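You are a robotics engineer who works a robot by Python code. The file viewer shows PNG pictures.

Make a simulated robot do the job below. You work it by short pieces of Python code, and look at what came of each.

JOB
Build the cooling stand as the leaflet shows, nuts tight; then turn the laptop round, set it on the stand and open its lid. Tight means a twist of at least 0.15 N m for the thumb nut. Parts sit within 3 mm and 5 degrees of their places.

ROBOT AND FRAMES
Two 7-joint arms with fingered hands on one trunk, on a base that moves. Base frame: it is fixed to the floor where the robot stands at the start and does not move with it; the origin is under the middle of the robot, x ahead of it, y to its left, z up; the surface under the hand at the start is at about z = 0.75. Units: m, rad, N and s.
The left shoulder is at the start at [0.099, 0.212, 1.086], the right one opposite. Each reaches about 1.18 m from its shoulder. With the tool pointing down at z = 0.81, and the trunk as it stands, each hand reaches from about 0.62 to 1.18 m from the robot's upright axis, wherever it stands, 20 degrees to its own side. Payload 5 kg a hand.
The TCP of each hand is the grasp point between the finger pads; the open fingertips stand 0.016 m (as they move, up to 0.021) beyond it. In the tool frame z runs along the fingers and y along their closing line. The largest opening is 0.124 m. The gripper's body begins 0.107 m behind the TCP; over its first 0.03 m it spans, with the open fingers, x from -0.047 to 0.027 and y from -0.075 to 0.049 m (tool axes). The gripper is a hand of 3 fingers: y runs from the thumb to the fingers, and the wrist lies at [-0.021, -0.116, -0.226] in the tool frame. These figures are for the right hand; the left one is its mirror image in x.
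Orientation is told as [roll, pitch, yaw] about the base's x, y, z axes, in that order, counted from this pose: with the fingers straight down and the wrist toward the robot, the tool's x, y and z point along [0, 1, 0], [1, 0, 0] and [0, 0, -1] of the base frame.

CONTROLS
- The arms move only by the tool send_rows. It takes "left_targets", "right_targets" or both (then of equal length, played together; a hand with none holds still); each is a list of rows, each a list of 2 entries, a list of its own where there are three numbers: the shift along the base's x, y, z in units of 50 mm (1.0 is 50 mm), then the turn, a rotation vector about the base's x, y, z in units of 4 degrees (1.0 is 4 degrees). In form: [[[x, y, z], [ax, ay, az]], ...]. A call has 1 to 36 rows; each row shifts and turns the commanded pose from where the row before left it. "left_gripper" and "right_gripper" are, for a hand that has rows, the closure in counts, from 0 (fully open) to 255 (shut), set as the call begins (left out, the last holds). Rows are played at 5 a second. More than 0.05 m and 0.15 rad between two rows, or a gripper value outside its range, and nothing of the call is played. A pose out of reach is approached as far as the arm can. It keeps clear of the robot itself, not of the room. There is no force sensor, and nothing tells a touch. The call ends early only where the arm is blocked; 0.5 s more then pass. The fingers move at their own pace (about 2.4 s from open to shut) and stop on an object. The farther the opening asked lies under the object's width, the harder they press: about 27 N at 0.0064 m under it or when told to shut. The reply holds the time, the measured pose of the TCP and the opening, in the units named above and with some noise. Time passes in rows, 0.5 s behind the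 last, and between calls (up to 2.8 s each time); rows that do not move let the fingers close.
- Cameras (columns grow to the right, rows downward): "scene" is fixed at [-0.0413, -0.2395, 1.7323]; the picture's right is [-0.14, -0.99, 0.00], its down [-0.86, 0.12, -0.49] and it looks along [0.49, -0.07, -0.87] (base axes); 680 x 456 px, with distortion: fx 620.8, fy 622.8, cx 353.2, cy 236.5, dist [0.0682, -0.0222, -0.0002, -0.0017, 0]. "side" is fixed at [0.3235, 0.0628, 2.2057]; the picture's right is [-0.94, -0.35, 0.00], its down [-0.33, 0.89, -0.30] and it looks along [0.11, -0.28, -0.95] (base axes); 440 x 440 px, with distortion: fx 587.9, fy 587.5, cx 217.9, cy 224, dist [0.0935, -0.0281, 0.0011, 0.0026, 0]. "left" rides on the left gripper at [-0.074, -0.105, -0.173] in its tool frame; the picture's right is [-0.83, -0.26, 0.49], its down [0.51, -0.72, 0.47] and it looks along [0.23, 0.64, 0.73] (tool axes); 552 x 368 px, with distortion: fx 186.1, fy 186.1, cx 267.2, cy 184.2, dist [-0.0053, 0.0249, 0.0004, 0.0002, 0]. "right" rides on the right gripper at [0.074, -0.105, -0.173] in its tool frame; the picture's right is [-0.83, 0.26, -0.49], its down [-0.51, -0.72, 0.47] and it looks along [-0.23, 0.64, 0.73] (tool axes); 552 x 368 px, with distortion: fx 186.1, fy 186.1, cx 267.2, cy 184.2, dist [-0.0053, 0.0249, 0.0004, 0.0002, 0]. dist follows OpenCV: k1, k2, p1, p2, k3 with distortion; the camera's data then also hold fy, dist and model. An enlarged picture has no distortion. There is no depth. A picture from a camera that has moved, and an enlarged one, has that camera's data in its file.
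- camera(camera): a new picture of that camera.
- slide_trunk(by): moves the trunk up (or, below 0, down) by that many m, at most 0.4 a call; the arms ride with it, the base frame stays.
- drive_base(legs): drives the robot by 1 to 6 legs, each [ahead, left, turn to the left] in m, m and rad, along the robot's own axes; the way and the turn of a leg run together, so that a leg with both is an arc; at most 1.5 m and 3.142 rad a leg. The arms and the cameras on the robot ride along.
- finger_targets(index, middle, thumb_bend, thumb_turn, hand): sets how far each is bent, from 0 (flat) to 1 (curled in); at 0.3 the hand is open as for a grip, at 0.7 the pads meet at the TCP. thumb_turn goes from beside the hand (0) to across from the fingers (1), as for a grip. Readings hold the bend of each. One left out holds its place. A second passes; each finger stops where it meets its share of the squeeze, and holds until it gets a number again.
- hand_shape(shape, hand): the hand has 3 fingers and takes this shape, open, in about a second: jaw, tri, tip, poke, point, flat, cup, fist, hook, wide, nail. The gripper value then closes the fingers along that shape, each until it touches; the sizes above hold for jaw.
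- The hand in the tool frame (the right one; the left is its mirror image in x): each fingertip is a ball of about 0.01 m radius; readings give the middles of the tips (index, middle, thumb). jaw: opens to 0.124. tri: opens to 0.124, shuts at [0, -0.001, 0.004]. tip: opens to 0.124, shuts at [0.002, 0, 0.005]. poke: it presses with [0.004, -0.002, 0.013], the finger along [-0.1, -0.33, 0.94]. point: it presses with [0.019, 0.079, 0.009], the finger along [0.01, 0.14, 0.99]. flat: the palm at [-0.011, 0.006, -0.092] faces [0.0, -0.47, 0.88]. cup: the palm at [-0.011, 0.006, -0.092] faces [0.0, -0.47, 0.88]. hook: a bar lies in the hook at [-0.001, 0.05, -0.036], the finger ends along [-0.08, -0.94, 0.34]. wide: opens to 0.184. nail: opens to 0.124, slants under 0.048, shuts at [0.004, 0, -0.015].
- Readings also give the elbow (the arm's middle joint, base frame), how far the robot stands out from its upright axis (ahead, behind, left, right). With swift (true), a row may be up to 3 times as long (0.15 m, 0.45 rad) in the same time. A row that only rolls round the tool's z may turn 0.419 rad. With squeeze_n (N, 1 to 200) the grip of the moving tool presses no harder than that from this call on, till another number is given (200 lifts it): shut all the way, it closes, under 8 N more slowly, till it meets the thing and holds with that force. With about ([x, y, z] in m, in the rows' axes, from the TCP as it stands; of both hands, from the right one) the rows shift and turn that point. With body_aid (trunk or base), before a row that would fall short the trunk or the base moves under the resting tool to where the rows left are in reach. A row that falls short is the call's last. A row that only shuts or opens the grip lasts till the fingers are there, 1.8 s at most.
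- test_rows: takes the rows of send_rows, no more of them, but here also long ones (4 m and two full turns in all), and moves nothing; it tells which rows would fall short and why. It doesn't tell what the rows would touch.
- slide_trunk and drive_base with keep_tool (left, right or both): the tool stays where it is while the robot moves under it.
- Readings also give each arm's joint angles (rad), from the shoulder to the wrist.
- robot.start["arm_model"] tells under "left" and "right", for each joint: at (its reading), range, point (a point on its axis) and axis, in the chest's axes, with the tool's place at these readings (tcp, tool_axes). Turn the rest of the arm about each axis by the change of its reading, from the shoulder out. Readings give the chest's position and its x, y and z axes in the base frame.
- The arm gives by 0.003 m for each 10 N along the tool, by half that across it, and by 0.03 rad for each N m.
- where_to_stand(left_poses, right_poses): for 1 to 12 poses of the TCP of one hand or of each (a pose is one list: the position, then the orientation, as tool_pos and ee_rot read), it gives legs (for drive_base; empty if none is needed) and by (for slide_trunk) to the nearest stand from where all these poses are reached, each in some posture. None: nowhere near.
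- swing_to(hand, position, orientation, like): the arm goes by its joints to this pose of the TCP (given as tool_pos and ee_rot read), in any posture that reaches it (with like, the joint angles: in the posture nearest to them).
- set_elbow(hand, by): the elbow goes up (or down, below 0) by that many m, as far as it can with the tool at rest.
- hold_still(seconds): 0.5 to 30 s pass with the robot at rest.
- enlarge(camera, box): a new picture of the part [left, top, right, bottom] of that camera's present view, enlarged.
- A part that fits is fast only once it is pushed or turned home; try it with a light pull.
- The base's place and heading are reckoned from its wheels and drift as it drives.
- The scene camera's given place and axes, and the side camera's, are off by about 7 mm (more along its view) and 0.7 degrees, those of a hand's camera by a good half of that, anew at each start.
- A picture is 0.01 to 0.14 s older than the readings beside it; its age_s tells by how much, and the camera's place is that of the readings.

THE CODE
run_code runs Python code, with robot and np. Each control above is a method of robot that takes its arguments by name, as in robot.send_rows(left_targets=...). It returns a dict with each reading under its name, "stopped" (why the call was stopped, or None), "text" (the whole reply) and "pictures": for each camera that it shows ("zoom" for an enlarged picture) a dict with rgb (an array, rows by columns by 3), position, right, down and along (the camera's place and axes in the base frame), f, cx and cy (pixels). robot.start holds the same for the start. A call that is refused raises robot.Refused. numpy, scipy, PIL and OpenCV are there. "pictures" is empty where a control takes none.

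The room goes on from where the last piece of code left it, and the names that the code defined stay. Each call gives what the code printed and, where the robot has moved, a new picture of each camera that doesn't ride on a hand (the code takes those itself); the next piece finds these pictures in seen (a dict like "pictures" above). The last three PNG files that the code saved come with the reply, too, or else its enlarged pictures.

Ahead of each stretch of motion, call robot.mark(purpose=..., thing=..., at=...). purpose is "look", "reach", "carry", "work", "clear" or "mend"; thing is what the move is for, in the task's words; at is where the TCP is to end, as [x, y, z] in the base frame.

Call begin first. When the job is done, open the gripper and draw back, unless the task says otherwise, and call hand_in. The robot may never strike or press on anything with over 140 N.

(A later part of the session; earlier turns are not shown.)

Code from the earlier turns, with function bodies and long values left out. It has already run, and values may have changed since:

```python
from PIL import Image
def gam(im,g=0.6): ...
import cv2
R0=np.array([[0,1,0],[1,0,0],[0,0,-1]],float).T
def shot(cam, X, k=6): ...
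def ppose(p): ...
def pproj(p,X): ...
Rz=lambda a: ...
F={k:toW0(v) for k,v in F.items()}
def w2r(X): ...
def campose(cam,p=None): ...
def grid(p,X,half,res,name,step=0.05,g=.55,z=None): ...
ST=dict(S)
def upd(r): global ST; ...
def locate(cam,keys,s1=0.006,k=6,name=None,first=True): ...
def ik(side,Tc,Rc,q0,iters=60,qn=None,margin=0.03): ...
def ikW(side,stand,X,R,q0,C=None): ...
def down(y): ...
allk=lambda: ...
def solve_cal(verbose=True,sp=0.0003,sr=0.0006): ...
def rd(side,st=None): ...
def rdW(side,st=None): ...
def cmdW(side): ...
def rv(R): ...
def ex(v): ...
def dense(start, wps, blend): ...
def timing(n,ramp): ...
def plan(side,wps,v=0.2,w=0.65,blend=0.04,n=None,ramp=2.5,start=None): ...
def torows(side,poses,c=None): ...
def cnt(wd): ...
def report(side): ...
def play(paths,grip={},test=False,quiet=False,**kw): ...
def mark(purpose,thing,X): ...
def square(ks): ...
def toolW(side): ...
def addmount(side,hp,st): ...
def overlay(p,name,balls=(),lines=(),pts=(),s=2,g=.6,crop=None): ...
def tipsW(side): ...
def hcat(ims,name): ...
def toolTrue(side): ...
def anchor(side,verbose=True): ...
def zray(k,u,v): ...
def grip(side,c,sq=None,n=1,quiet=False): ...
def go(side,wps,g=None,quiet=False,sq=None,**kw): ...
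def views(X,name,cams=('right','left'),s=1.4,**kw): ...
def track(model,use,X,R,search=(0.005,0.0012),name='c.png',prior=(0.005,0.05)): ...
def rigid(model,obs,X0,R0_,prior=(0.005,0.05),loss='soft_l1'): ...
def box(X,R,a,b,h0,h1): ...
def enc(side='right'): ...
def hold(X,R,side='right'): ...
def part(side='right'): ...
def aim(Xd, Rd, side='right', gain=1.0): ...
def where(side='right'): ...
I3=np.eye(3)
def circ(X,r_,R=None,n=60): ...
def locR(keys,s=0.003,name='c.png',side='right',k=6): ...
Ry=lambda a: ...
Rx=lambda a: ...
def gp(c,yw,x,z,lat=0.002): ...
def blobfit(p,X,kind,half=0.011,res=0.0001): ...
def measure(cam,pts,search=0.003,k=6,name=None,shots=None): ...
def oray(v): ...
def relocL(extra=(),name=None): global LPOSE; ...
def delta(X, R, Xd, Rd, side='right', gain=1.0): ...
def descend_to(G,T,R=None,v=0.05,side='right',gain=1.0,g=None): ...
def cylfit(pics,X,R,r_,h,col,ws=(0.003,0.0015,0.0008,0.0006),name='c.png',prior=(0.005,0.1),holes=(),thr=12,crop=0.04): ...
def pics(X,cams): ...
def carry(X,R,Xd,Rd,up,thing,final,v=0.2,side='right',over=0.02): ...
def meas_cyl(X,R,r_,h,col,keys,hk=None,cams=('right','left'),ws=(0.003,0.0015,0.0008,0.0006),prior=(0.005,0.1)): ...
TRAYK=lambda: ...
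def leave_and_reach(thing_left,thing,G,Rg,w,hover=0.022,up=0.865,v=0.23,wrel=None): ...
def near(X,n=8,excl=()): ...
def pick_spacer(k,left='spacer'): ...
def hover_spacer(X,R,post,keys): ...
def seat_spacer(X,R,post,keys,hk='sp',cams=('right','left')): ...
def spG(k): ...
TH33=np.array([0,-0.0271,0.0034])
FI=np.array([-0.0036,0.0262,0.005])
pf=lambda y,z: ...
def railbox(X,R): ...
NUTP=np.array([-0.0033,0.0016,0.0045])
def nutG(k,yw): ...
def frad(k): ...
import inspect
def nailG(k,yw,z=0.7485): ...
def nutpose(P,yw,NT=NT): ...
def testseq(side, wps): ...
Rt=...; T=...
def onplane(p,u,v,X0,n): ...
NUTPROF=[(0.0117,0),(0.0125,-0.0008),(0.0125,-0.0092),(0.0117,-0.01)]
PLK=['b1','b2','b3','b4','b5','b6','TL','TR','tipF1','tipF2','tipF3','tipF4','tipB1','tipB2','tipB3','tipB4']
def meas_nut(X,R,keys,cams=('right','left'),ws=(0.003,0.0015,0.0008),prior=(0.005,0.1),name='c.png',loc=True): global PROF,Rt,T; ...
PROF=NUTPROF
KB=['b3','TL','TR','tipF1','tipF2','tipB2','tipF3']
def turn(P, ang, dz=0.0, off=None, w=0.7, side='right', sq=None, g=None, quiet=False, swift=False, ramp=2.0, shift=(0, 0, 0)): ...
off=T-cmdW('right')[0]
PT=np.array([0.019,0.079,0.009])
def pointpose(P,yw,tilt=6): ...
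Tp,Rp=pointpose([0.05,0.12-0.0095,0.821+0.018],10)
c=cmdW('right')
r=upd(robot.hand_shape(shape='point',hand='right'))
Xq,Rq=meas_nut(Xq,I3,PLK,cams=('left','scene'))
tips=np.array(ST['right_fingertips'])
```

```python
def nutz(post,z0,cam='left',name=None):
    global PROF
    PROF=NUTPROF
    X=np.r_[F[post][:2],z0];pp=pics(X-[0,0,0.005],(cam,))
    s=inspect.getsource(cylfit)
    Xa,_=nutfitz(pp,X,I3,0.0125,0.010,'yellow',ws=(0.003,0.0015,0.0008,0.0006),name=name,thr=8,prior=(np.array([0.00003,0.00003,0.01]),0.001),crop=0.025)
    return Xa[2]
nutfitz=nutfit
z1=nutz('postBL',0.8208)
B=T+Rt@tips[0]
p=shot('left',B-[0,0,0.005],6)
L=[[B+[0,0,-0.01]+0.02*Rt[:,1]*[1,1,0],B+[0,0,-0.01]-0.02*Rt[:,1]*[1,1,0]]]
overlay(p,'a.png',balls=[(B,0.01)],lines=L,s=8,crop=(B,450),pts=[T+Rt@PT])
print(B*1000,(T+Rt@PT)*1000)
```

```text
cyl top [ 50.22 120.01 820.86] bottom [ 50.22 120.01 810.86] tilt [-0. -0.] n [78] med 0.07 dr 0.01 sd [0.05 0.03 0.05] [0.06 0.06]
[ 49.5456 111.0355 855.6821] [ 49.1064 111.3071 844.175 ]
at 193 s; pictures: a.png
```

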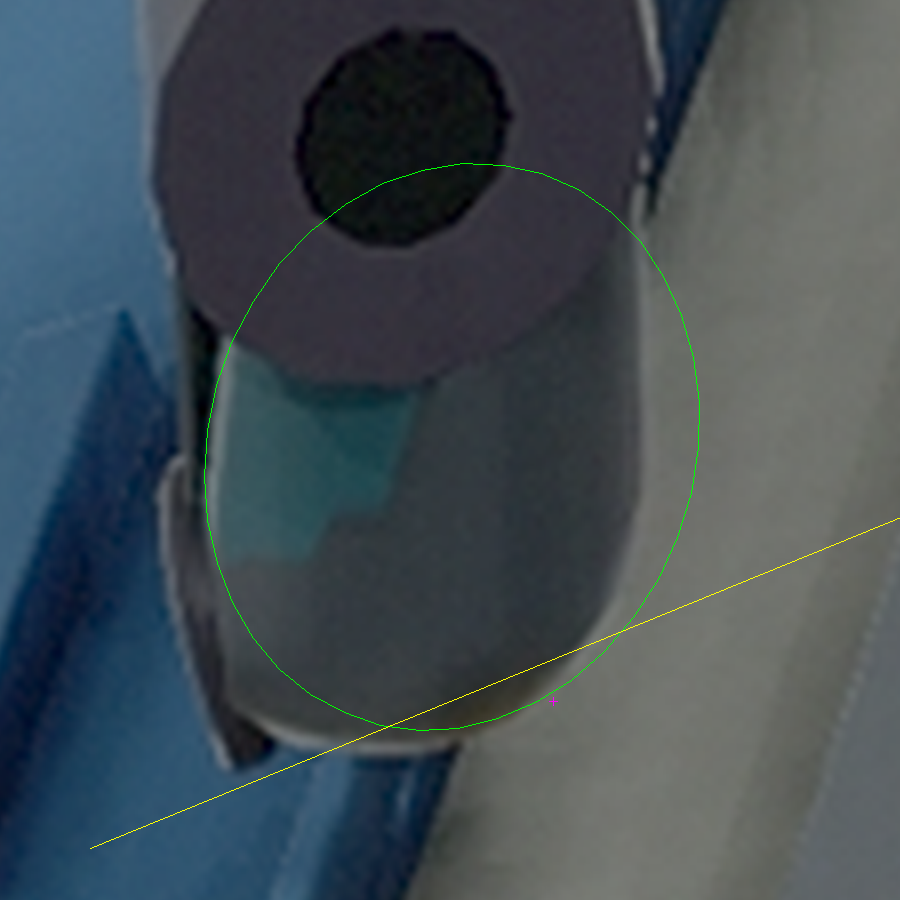

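```python
IB=np.array([0.0186,0.0806,-0.0024])  # index ball centre in 'point'
def ballpose(Pc,Rn): return np.array(Pc)+[0,0,0.0103]-Rn@IB
def stir(post,Rn,ztop,turns,a0,off,r_=0.0102,press=0.0015,pitch=0.0011,per=12,lead=None):
    P=F[post];n=int(round(turns*per));poses=[]
    for i in range(1,n+1):
        a=a0-2*np.pi*i/per
        poses.append((ballpose([P[0]+r_*np.cos(a),P[1]+r_*np.sin(a),ztop-press-pitch*i/per],Rn)-off,Rn))
    return poses,a0-2*np.pi*n/per
Rp=Rz(np.radians(10))@Ry(np.radians(-14))@R0
offP=(T-cmdW('right')[0])*[0.7,0.7,0.8]
a0=-np.pi/2;P=F['postBL']
S=ballpose([P[0],P[1]-0.0095,z1-0.0015],Rp)-offP
mark('reach','thumb nut',S)
go('right',[(S+[0,0,0.008],Rp,0.004),(S,Rp)],v=0.05,w=0.3)
print(ST['right_fingertips'],ST['right_bend'])
relocL();T,Rt=locR(PLK,name=None);tips=np.array(ST['right_fingertips']);B=T+Rt@tips[0];print(B*1000)
views(np.r_[P[:2],z1],'a.png',cams=('left',),s=2.5,balls=[(B,0.01)])
```

```text
t 194.6
right W [-24.3  78.1 809.1] rpy [ -0.3 -14.5  10.1] err [-1.7 -0.1  2.2] [-0.23 -0.53  0.03] w 0.0001 q [1.375, 0.627, -1.632, 2.155, 0.045, -1.391, 1.504]
[[0.0196, 0.0786, -0.0013], [-0.0144, -0.0086, -0.0689], [0.0232, 0.0381, -0.032]] [0.27, 1.0, 1.0, 0.87]
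left [-0.17 -0.12  0.09 -0.11  0.07  0.08] {'b1': 0.01, 'b2': 0.04, 'b3': 0.02, 'b4': 0.1, 'b6': 0.15, 'TR': 0.01}
locR ['b1', 'b2', 'b3', 'b4', 'b5', 'b6', 'TL', 'TR', 'tipF1', 'tipF2', 'tipF4', 'tipB3'] true-enc [ 1.17  0.02 -0.43 -0.28 -0.56  0.14]
  true [-23.57  78.97 808.79] [ -0.27 -14.39  10.05] true-cmd [-0.97  0.81  1.89] [-0.19 -0.43 -0.02]
[ 47.6811 111.5117 829.4938]
at 195 s; pictures: scene, side, a.png
```

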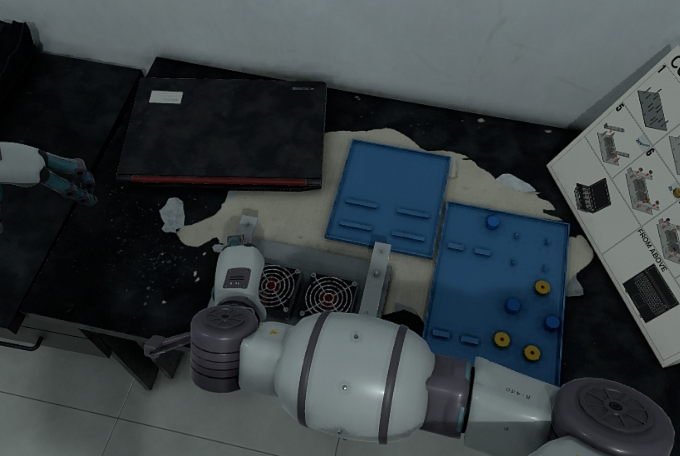

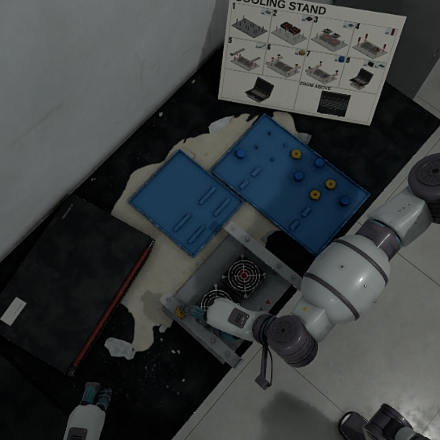

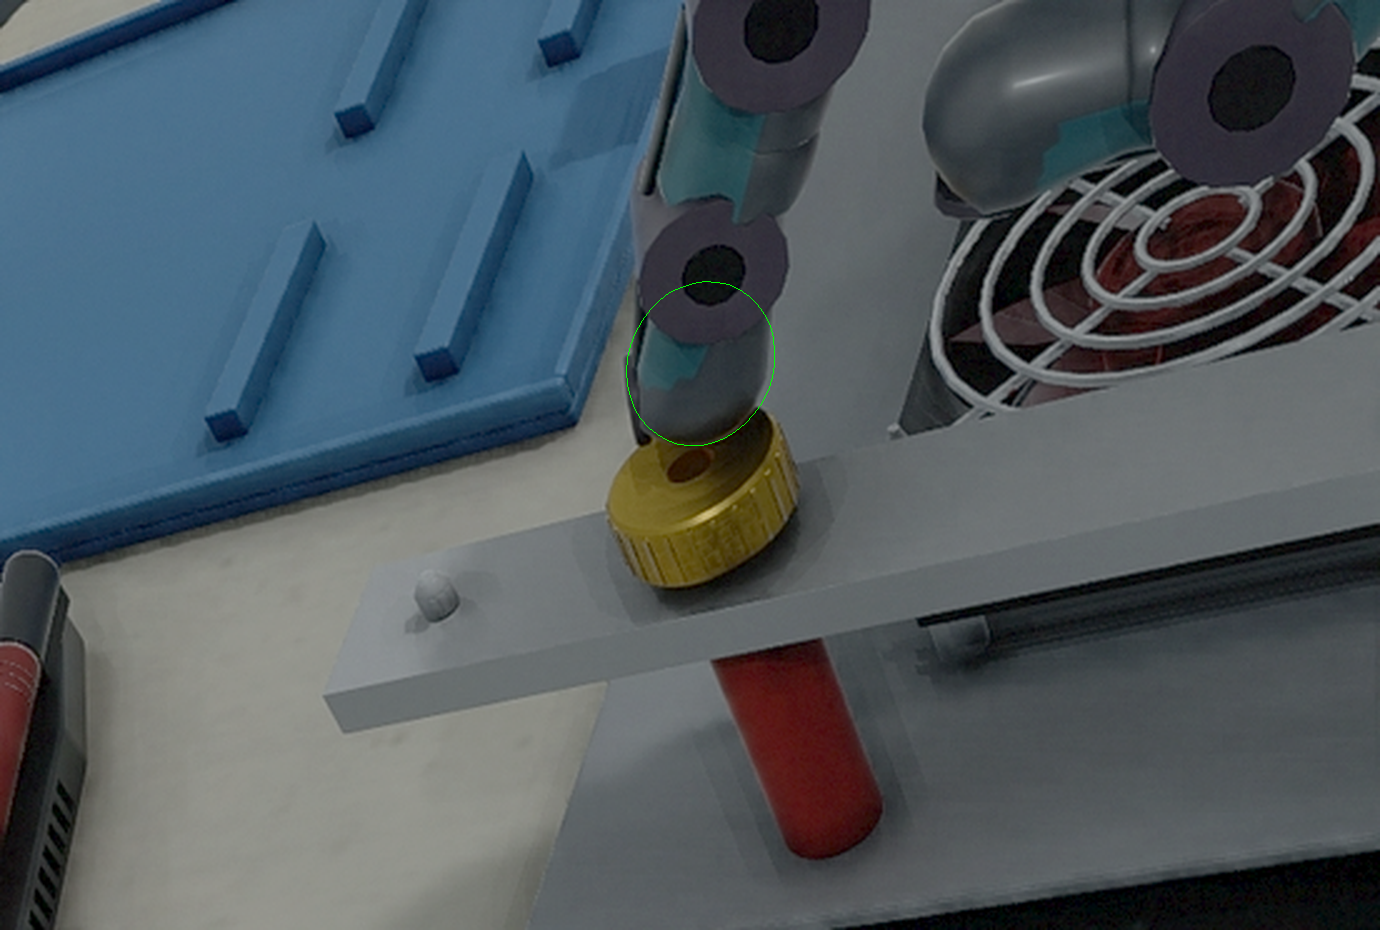

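```python
IB=np.array([0.0192,0.079,-0.0013])
offP=np.array([-0.0006,0.0005,0.0010])
poses,a1=stir('postBL',Rp,z1,2,-np.pi/2-0.15,offP,press=0.0025)
mark('work','thumb nut',poses[-1][0])
play({'right':poses})
print(ST['right_fingertips'],ST['right_bend'])
relocL();T,Rt=locR(PLK,name=None);tips=np.array(ST['right_fingertips']);B=T+Rt@tips[0];print(B*1000)
z2=nutz('postBL',z1-0.001)
views(np.r_[P[:2],z2],'a.png',cams=('left',),s=2,balls=[(B,0.01)])
```

```text
t 199.9
right W [-24.5  77.4 808.6] rpy [ -0.3 -14.6  10.1] err [-1.7  0.1  3.5] [-0.16 -0.64  0.04] w 0.0001 q [1.372, 0.632, -1.627, 2.157, 0.037, -1.388, 1.503]
[[0.0177, 0.0794, -0.0012], [-0.0144, -0.0086, -0.0689], [0.0232, 0.0381, -0.032]] [0.27, 1.0, 1.0, 0.87]
left [ 0.12  0.1  -0.    0.06 -0.05  0.15] {'b1': 0.01, 'b2': 0.02, 'b3': 0.03, 'b4': 0.1, 'b6': 0.15, 'TR': 0.0}
locR ['b1', 'b2', 'b3', 'b4', 'b5', 'b6', 'TL', 'TR', 'tipF1', 'tipF2', 'tipF4', 'tipB3'] true-enc [ 0.87  0.37 -0.57 -0.1  -1.05 -0.68]
  true [-23.05  77.28 807.5 ] [ -0.23 -14.62  10.09] true-cmd [-0.28  0.02  2.41] [-0.11 -0.65  0.03]
[ 49.2145 108.1157 828.632 ]
cyl top [ 50.17 120.01 820.74] bottom [ 50.17 120.01 810.74] tilt [0. 0.] n [64] med 0.09 dr -0.00 sd [0.05 0.03 0.07] [0.06 0.06]
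at 200 s; pictures: scene, side, a.png
```

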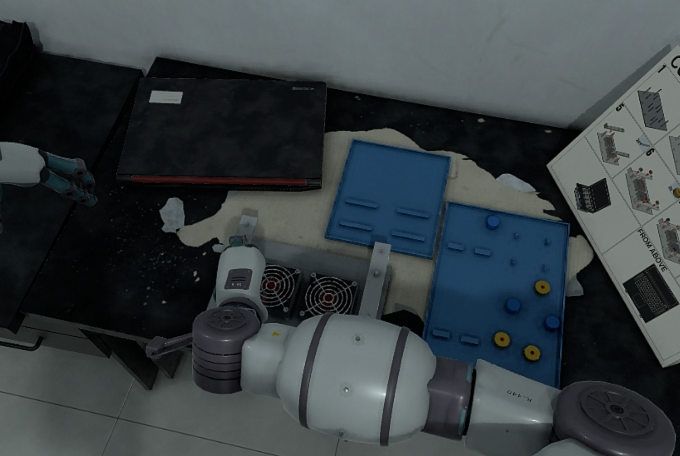

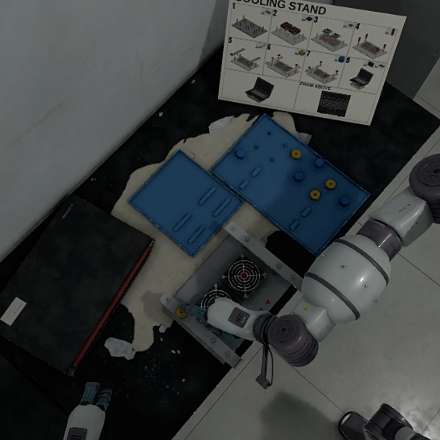

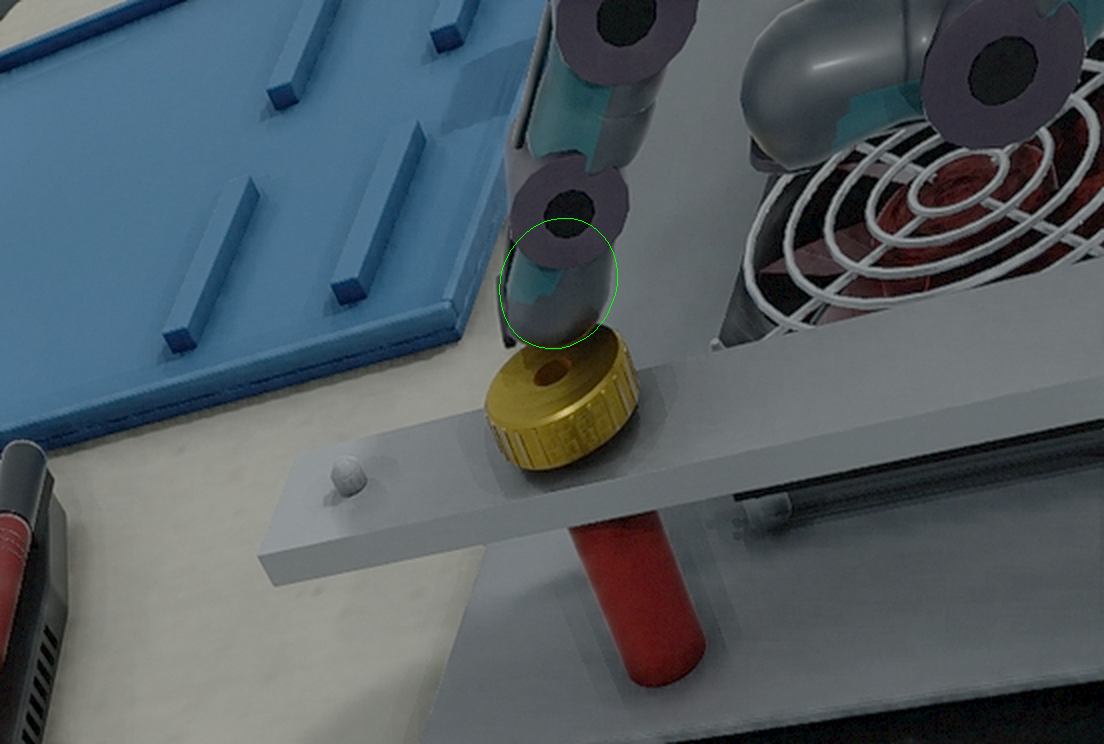

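```python
def ribs(post,z,cam='left'):
    # unwrapped side of the nut as the left camera sees it
    X=np.r_[F[post][:2],z];p=pics(X-[0,0,0.005],(cam,))[0];o=ppose(p)[0]
    am=np.arctan2(*(o-X)[1::-1]);a=am+np.radians(np.linspace(70,-70,560));zz=np.linspace(-0.0005,-0.0095,60)
    Pw=np.array([[X+[0.0125*np.cos(q),0.0125*np.sin(q),h] for q in a] for h in zz]).reshape(-1,3)
    uv=pproj(p,Pw).reshape(60,560,2).astype(np.float32)
    return cv2.remap(np.asarray(p['rgb']),uv[...,0],uv[...,1],cv2.INTER_CUBIC)
RB=[ribs('postBL',z2)]
def ballc(C,Rn): return np.array(C)-Rn@IB
def orbit(post,Rn,z0,z1,a0,turns,r_,off,per=18):
    P=F[post];n=int(round(turns*per));out=[]
    for i in range(1,n+1):
        a=a0-2*np.pi*i/per
        out.append((ballc([P[0]+r_*np.cos(a),P[1]+r_*np.sin(a),z0+(z1-z0)*i/n],Rn)-off,Rn))
    return out,a0-2*np.pi*n/per
Rp=Rz(np.radians(10))@Ry(np.radians(-4))@R0
offP=np.array([-0.0005,0.0004,0.0010])
a0=np.radians(-100);u=np.array([np.cos(a0),np.sin(a0),0]);Pz=np.r_[P[:2],0]
lead=plan('right',[(ballc(Pz+0.021*u+[0,0,0.828],Rp)-offP,Rp,0.003),(ballc(Pz+0.0215*u+[0,0,0.8195],Rp)-offP,Rp)],v=0.04,w=0.4)
poses,a1=orbit('postBL',Rp,0.819,0.8185,a0,1,0.0185,offP)
mark('work','thumb nut',poses[-1][0])
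play({'right':lead+poses})
print(ST['right_fingertips'],ST['right_bend'])
relocL();T,Rt=locR(PLK,name=None);tips=np.array(ST['right_fingertips']);B=T+Rt@tips[0];print(B*1000)
z3=nutz('postBL',z2-0.001)
RB.append(ribs('postBL',z3));Image.fromarray(gam(np.vstack(RB),0.55)).resize((1120,120*len(RB)),Image.LANCZOS).save('b.png')
views(np.r_[P[:2],z3],'a.png',cams=('left',),s=2,balls=[(B,0.01)])
```

```text
t 205.2
right W [-29.7  67.9 813.4] rpy [-0.3 -4.1 10. ] err [-2.8 -0.9  2.7] [-0.26 -0.1  -0.03] w 0.0001 q [1.426, 0.634, -1.58, 2.14, 0.312, -1.396, 1.422]
[[0.0181, 0.0782, -0.0006], [-0.0144, -0.0086, -0.0689], [0.0232, 0.0381, -0.032]] [0.28, 1.0, 1.0, 0.87]
left [ 0.07 -0.15  0.03 -0.06 -0.07 -0.07] {'b1': 0.03, 'b2': 0.03, 'b3': 0.05, 'b4': 0.06, 'b6': 0.11, 'TR': 0.01}
locR ['b1', 'b2', 'b3', 'b4', 'b5', 'b6', 'TL', 'TR', 'tipF1', 'tipF2', 'tipF3', 'tipF4', 'tipB3', 'tipB4'] true-enc [ 1.26  0.85 -0.78 -0.31 -0.09 -0.29]
  true [-27.5   68.44 812.68] [-0.33 -3.98  9.97] true-cmd [-0.6  -0.38  1.99] [-0.32 -0.04 -0.05]
[ 46.1645  99.7693 818.6093]
cyl top [ 50.19 120.01 820.07] bottom [ 50.19 120.01 810.07] tilt [ 0. -0.] n [78] med 0.09 dr -0.00 sd [0.05 0.03 0.05] [0.06 0.06]
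at 205 s; pictures: scene, side, b.png, a.png
```

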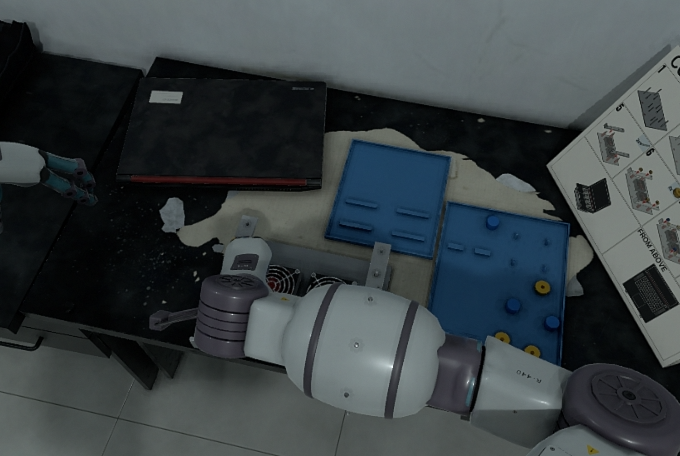

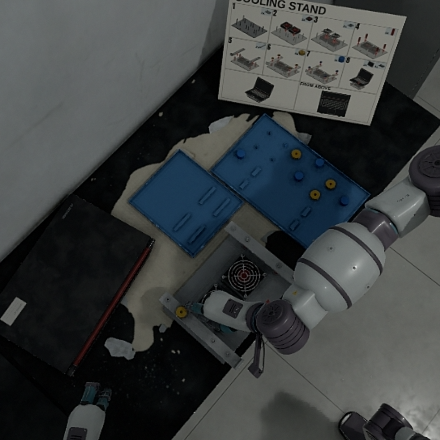

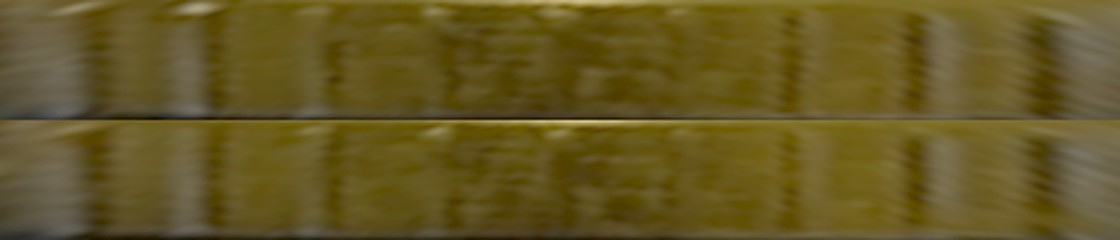

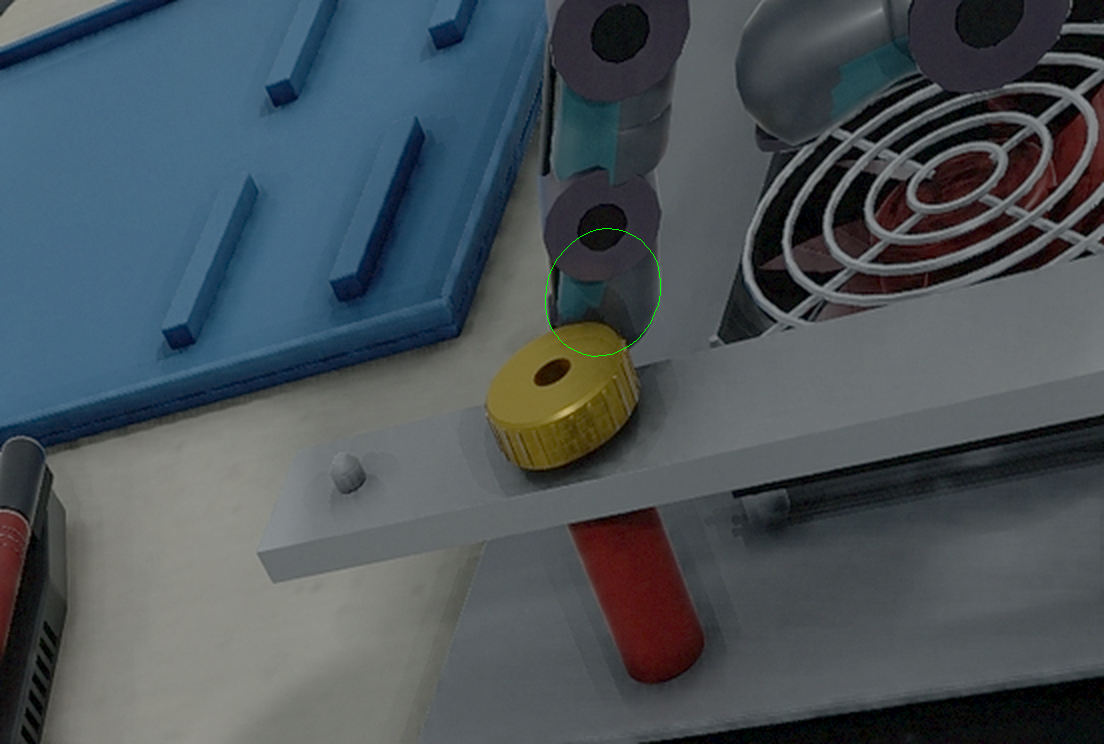

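```python
poses,a1=orbit('postBL',Rp,0.818,0.8175,a1,1,0.0163,offP)
mark('work','thumb nut',poses[-1][0])
play({'right':poses})
print(ST['right_fingertips'],ST['right_bend'])
relocL();T,Rt=locR(PLK,name=None);tips=np.array(ST['right_fingertips']);B=T+Rt@tips[0];print(B*1000)
z4=nutz('postBL',z3-0.001)
RB.append(ribs('postBL',z4));Image.fromarray(gam(np.vstack(RB),0.55)).resize((1120,120*len(RB)),Image.LANCZOS).save('b.png')
views(np.r_[P[:2],z4],'a.png',cams=('left',),s=2,balls=[(B,0.01)])
```

```text
t 209.3
right W [-27.7  69.9 812.4] rpy [-0.2 -3.9  9.6] err [-1.2 -1.1  2.7] [-0.22  0.02 -0.37] w 0.1189 q [1.426, 0.628, -1.583, 2.135, 0.309, -1.4, 1.431]
[[0.0188, 0.0736, 0.0013], [-0.0144, -0.0086, -0.0689], [0.0232, 0.0381, -0.032]] [0.3, 1.0, 1.0, 0.87]
left [ 0.05 -0.09 -0.32  0.14  0.07 -0.19] {'b1': 0.01, 'b2': 0.03, 'b3': 0.08, 'b4': 0.09, 'b6': 0.05, 'TR': 0.01}
locR ['b1', 'b2', 'b3', 'b4', 'b5', 'b6', 'TL', 'TR', 'tipF1', 'tipF2', 'tipF3', 'tipF4', 'tipB3', 'tipB4'] true-enc [ 0.69 -0.31 -0.42 -0.08 -0.99 -0.16]
  true [-26.66  70.35 811.77] [-0.32 -4.06  9.63] true-cmd [-0.14 -0.63  2.08] [-0.3  -0.11 -0.39]
[ 42.674  101.1735 815.5806]
cyl top [ 50.1  120.02 819.34] bottom [ 50.1  120.01 809.34] tilt [-0. -0.] n [76] med 0.08 dr 0.00 sd [0.05 0.03 0.05] [0.06 0.06]
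at 209 s; pictures: scene, side, b.png, a.png
```

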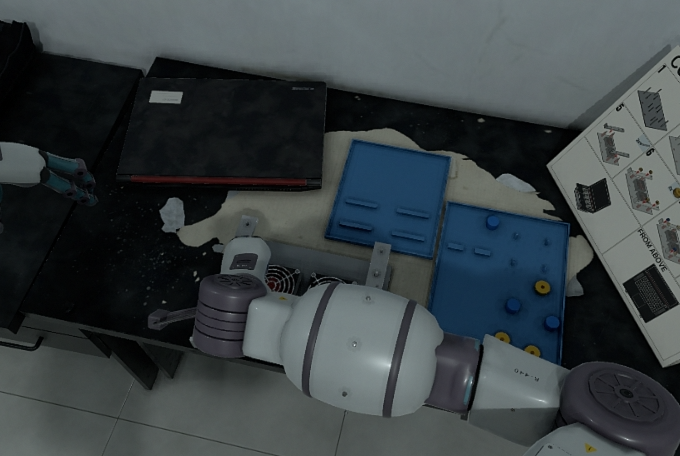

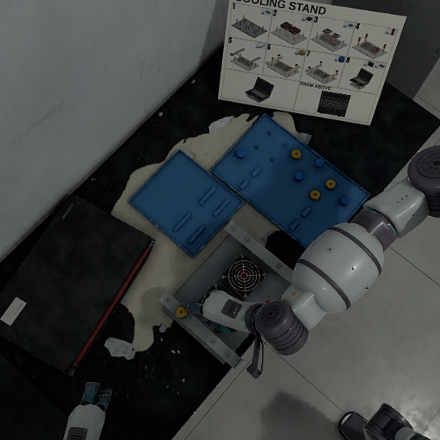

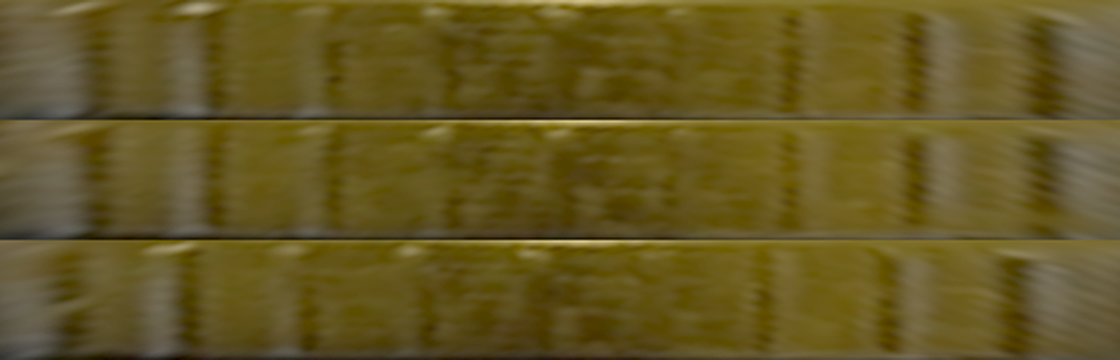

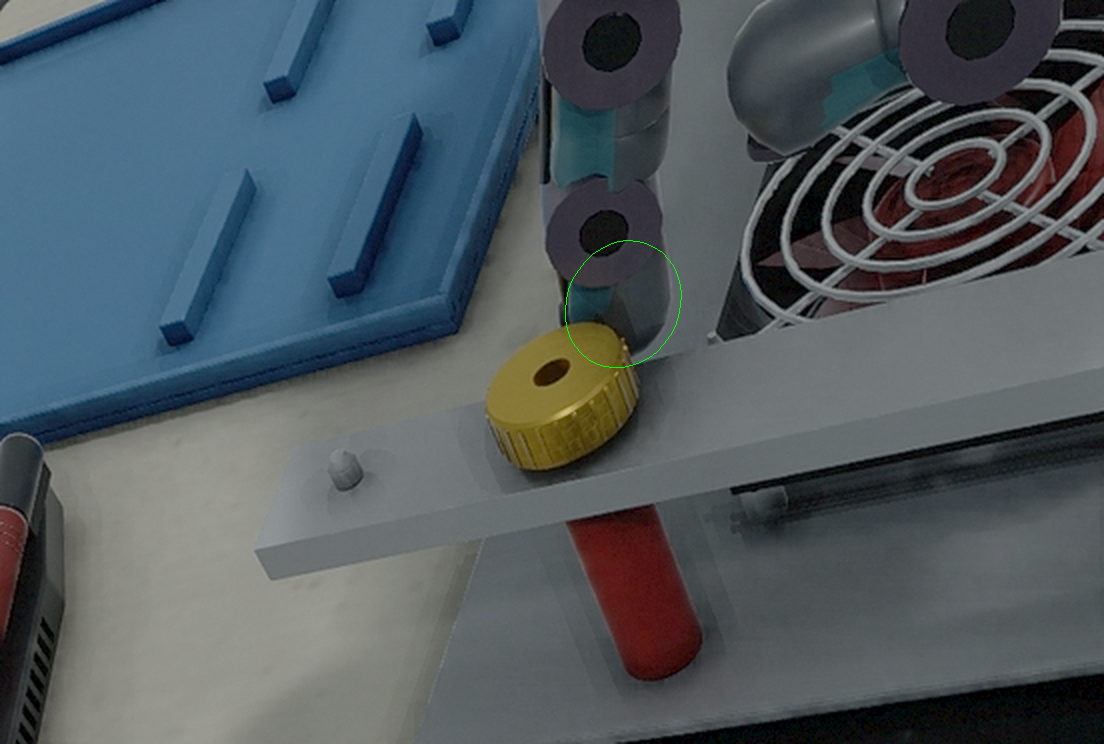

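```python
IB=np.array([0.0188,0.077,0.0005])
poses,a1=orbit('postBL',Rp,0.8172,0.8168,a1,4,0.0168,offP,per=14)
mark('work','thumb nut',poses[-1][0])
play({'right':poses})
print(ST['right_fingertips'],ST['right_bend'])
relocL();T,Rt=locR(PLK,name=None);tips=np.array(ST['right_fingertips']);B=T+Rt@tips[0];print(B*1000)
z5=nutz('postBL',z4-0.002)
RB.append(ribs('postBL',z5));Image.fromarray(gam(np.vstack(RB),0.55)).resize((1120,120*len(RB)),Image.LANCZOS).save('b.png')
views(np.r_[P[:2],z5],'a.png',cams=('left',),s=2,balls=[(B,0.01)])
```

```text
t 221.5
right W [-26.2  70.1 815. ] rpy [-0.2 -4.1  9.8] err [-1.4 -1.1  4.1] [-0.19 -0.15 -0.2 ] w 0.1189 q [1.422, 0.628, -1.574, 2.135, 0.312, -1.398, 1.421]
[[0.0165, 0.0738, 0.0017], [-0.0144, -0.0086, -0.0689], [0.0232, 0.0381, -0.032]] [0.31, 1.0, 1.0, 0.87]
left [-0.16 -0.04  0.14 -0.24  0.06  0.02] {'b1': 0.03, 'b2': 0.03, 'b3': 0.04, 'b4': 0.03, 'b6': 0.14, 'TR': 0.01}
locR ['b1', 'b2', 'b3', 'b4', 'b5', 'b6', 'TL', 'TR', 'tipF1', 'tipF2', 'tipF3', 'tipF4', 'tipB3', 'tipB4'] true-enc [-0.04 -0.85 -0.57 -0.48 -0.04 -0.59]
  true [-25.34  70.45 813.55] [-0.27 -4.1   9.81] true-cmd [-0.51 -0.76  2.62] [-0.25 -0.14 -0.21]
[ 44.5063  99.263  817.0474]
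cyl top [ 50.25 120.01 817.2 ] bottom [ 50.25 120.01 807.2 ] tilt [-0. -0.] n [77] med 0.07 dr -0.02 sd [0.05 0.03 0.05] [0.06 0.06]
at 222 s; pictures: scene, side, b.png, a.png
```

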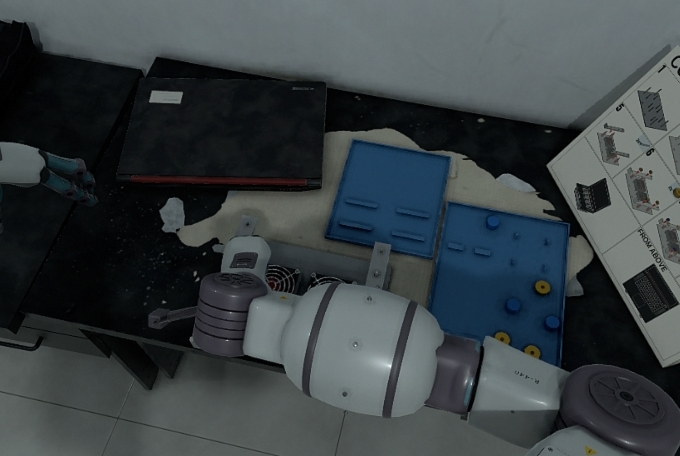

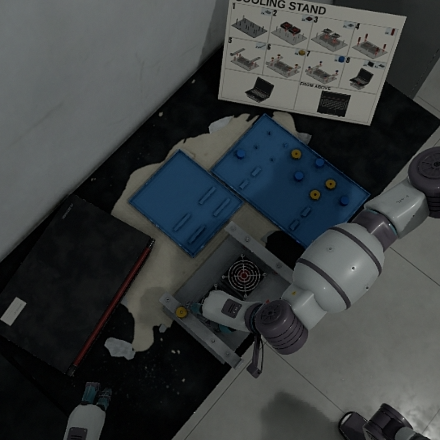

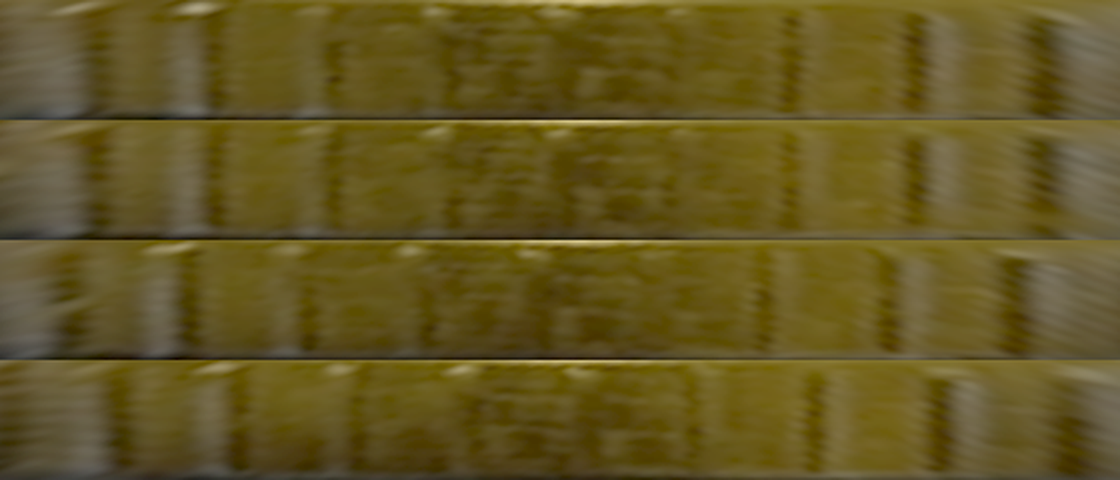

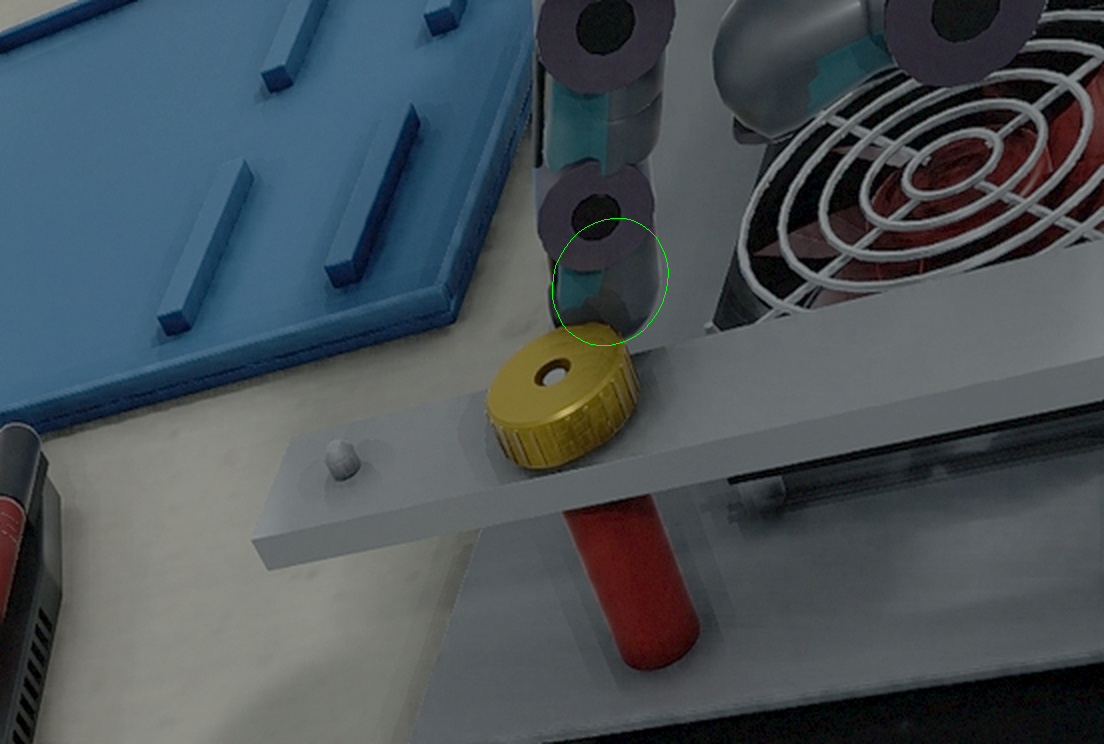

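```python
poses,a1=orbit('postBL',Rp,0.8165,0.8162,a1,2,0.0165,offP,per=16)
mark('work','thumb nut',poses[-1][0])
play({'right':poses})
print(ST['right_fingertips'],ST['right_bend'])
relocL();T,Rt=locR(PLK,name=None);tips=np.array(ST['right_fingertips']);B=T+Rt@tips[0];print(B*1000)
z6=nutz('postBL',z5-0.001)
views(np.r_[P[:2],z6],'a.png',cams=('left',),s=2,balls=[(B,0.01)])
print(TH33,FI,NUTP)
```

```text
t 228.4
right W [-26.1  69.4 815. ] rpy [-0.3 -4.1  9.6] err [-1.3 -2.1  4.7] [-0.25 -0.16 -0.43] w 0.1189 q [1.417, 0.628, -1.571, 2.133, 0.309, -1.4, 1.422]
[[0.0173, 0.0764, 0.0003], [-0.0144, -0.0086, -0.0689], [0.0232, 0.0381, -0.032]] [0.3, 1.0, 1.0, 0.87]
left [ 0.19 -0.04 -0.01  0.02 -0.1  -0.04] {'b1': 0.03, 'b2': 0.03, 'b3': 0.06, 'b4': 0.06, 'b6': 0.09, 'TR': 0.02}
locR ['b1', 'b2', 'b3', 'b4', 'b5', 'b6', 'TL', 'TR', 'tipF1', 'tipF2', 'tipF3', 'tipF4', 'tipB3', 'tipB4'] true-enc [-0.18 -0.56 -0.34 -0.68 -0.59 -0.6 ]
  true [-25.16  69.81 813.68] [-0.25 -4.11  9.57] true-cmd [-0.37 -1.7   3.36] [-0.22 -0.15 -0.45]
[ 47.1393  99.5348 818.7869]
cyl top [ 50.3  120.01 816.61] bottom [ 50.3  120.01 806.61] tilt [-0.   -0.01] n [76] med 0.09 dr -0.01 sd [0.06 0.03 0.05] [0.06 0.06]
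[ 0.     -0.0271  0.0034] [-0.0036  0.0262  0.005 ] [-0.0033  0.0016  0.0045]
at 228 s; pictures: scene, side, a.png
```

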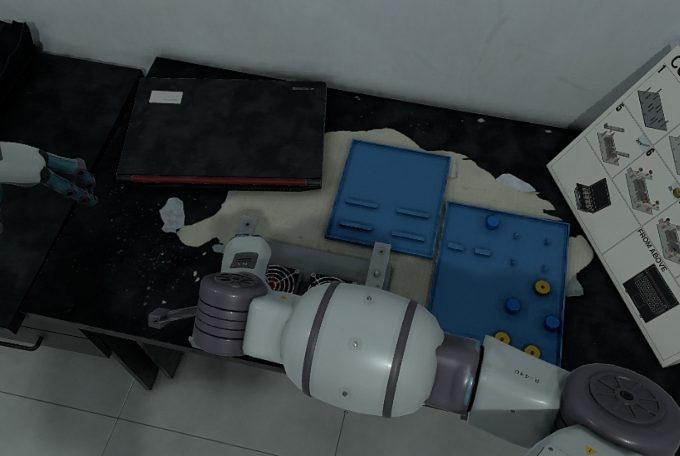

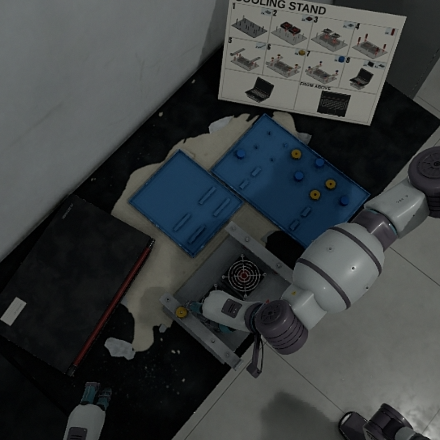

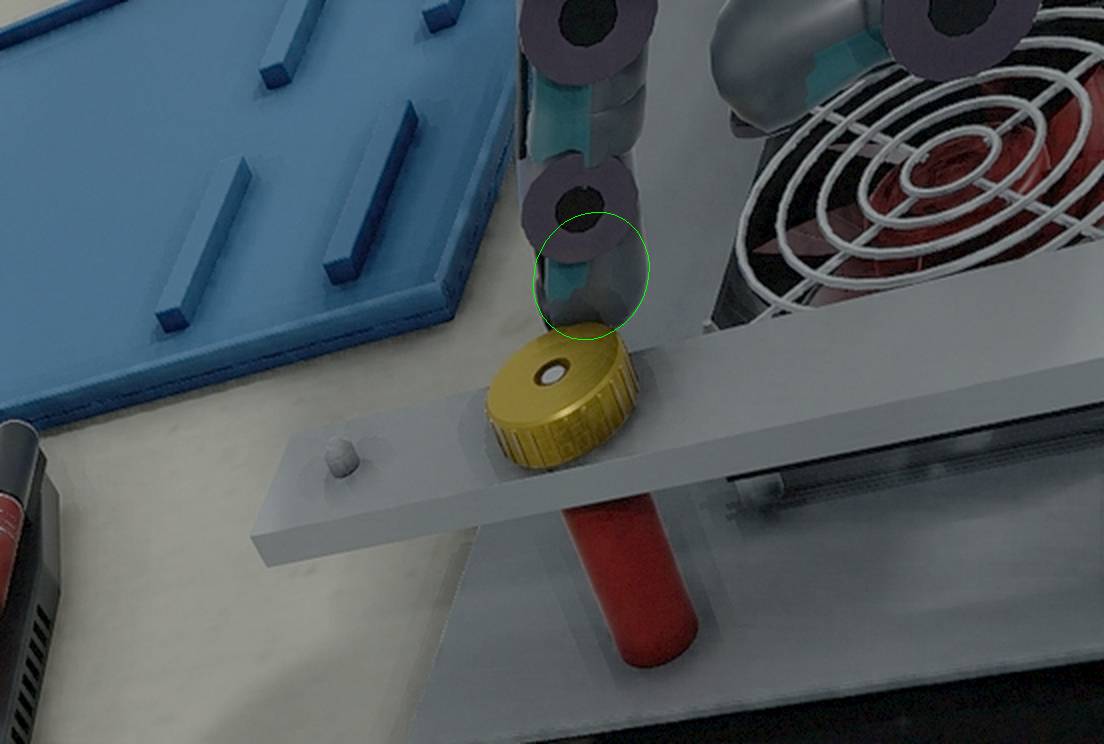

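```python
def unw(y0,y1,p0,p1,k=2):
    return [(np.array(p0)+(np.array(p1)-np.array(p0))*t,down(np.radians(y0+(y1-y0)*t)),0.04) for t in np.linspace(0,1,k+1)[1:]]
NPG=np.array([0.0032,-0.0015,-0.0035])  # pinch middle at nail level, tool frame
def tightpose(post,yw,zn=0.8070,tilt=1.5):
    Rn=Rz(np.radians(yw))@Ry(np.radians(-tilt))@R0
    return np.r_[F[post][:2],zn]-Rn@NPG,Rn
c=cmdW('right')
mark('clear','thumb nut',c[0]+[0,-0.004,0.03])
go('right',[(c[0]+[0.0,-0.005,0.006],c[1],0.005),(c[0]+[0.01,-0.002,0.034],c[1])],v=0.12,quiet=True)
r=upd(robot.hand_shape(shape='nail',hand='right'))
G,Rg=tightpose('postBL',190)
mark('reach','thumb nut',G)
c=cmdW('right')
go('right',unw(10,100,c[0],[0.04,0.11,0.85],1)+[(np.r_[G[:2],0.835],Rz(np.radians(-10))@Rg,0.015),(G+[0,0,0.012],Rg)],v=0.15,w=0.72,g=cnt(0.036))
print(ST['right_fingertips'],ST['right_bend'])
relocL();T,Rt=locR(KB,name=None);tips=np.array(ST['right_fingertips']);print((T+tips@Rt.T)*1000,G*1000)
z7=nutz('postBL',z6)
views(np.r_[P[:2],z7],'a.png',cams=('right','left'),s=1.5,balls=[(T+Rt@tips[i],0.009) for i in (0,2)])
```

```text
t 235.4
right W [ 46.4 123.2 819.7] rpy [  -0.4   -1.8 -170. ] err [-1.5  0.3  4.2] [ 0.3   0.34 -0.  ] w 0.0355 q [1.737, 0.117, -1.728, 1.1, 1.941, -1.765, -2.321]
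[[0.0043, 0.0272, -0.015], [-0.0132, -0.0039, -0.0573], [0.0034, -0.0284, -0.0166]] [0.7, 0.93, 0.5, 1.0]
left [-0.02  0.55 -0.17  0.1   0.18  0.05] {'b1': 0.02, 'b2': 0.02, 'b3': 0.08, 'b4': 0.07, 'b6': 0.07, 'TR': 0.01}
locR ['TL', 'TR', 'tipF1', 'tipF2', 'tipB2', 'tipF3'] true-enc [ 1.5  -1.3   0.69  2.19  1.89 -0.52]
  true [ 48.24 123.   819.11] [  -0.38   -1.75 -169.96] true-cmd [0.36 0.11 3.57] [0.33 0.31 0.03]
[[ 22.6799 114.0056 834.9014]
 [ 51.5604 136.6082 876.3477]
 [ 77.2964 124.5772 834.812 ]] [ 47.8761 122.8861 803.5405]
cyl top [ 50.3  120.01 816.76] bottom [ 50.3  120.01 806.76] tilt [-0.01 -0.  ] n [78] med 0.08 dr 0.01 sd [0.05 0.03 0.05] [0.06 0.06]
at 235 s; pictures: scene, side, a.png
```

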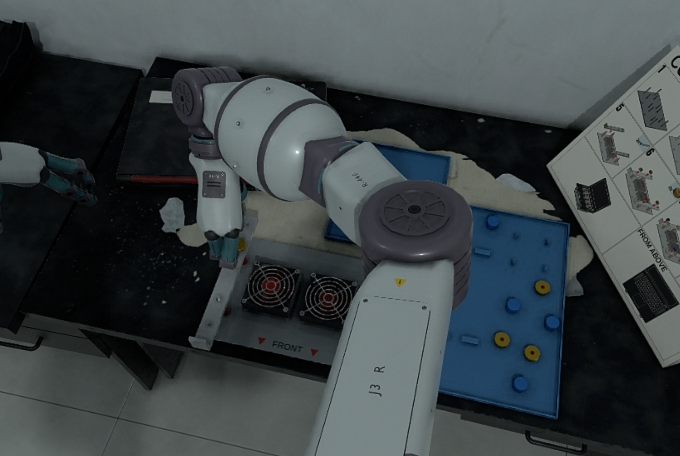

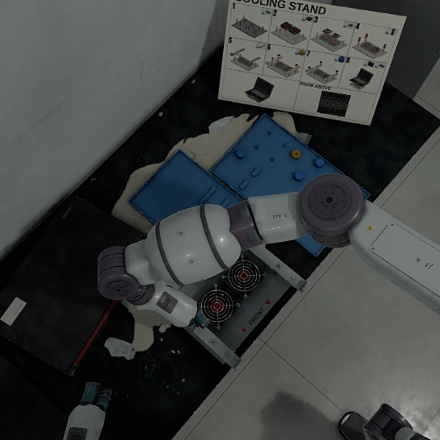

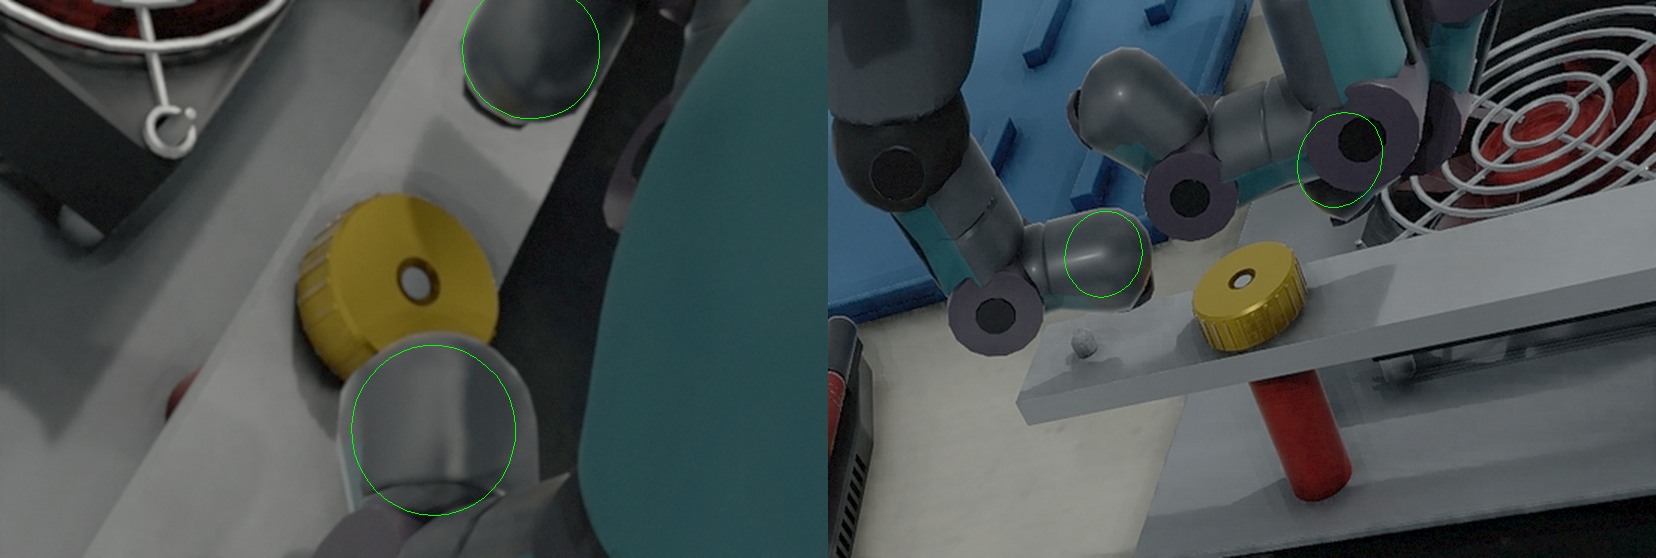

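```python
pl=shot('left',np.r_[P[:2],z7],6)
for lat in (-0.009,-0.011,-0.013):
    K=onplane(pl,(995-828)/1.5,315/1.5,T+Rt@np.array([0.0033+lat,0,0]),Rt[:,0])
    print(lat,(K*1000).round(1),(Rt.T@(K-T)*1000).round(1))
pg=np.array([0.095,0.12,0.806])
L=[circ(pg+[0,0,h],0.0025) for h in (0,0.004,0.007)]
overlay(shot('left',pg,6),'a.png',lines=L,s=10,crop=(pg+[0,0,0.003],300))
```

```text
-0.009 [101.9 138.2 835.8] [ -5.7 -55.  -18.3]
-0.011 [100.7 140.  837. ] [ -7.7 -54.  -19.5]
-0.013 [ 99.5 141.8 838.3] [ -9.7 -53.1 -20.7]
at 235 s; pictures: a.png
```

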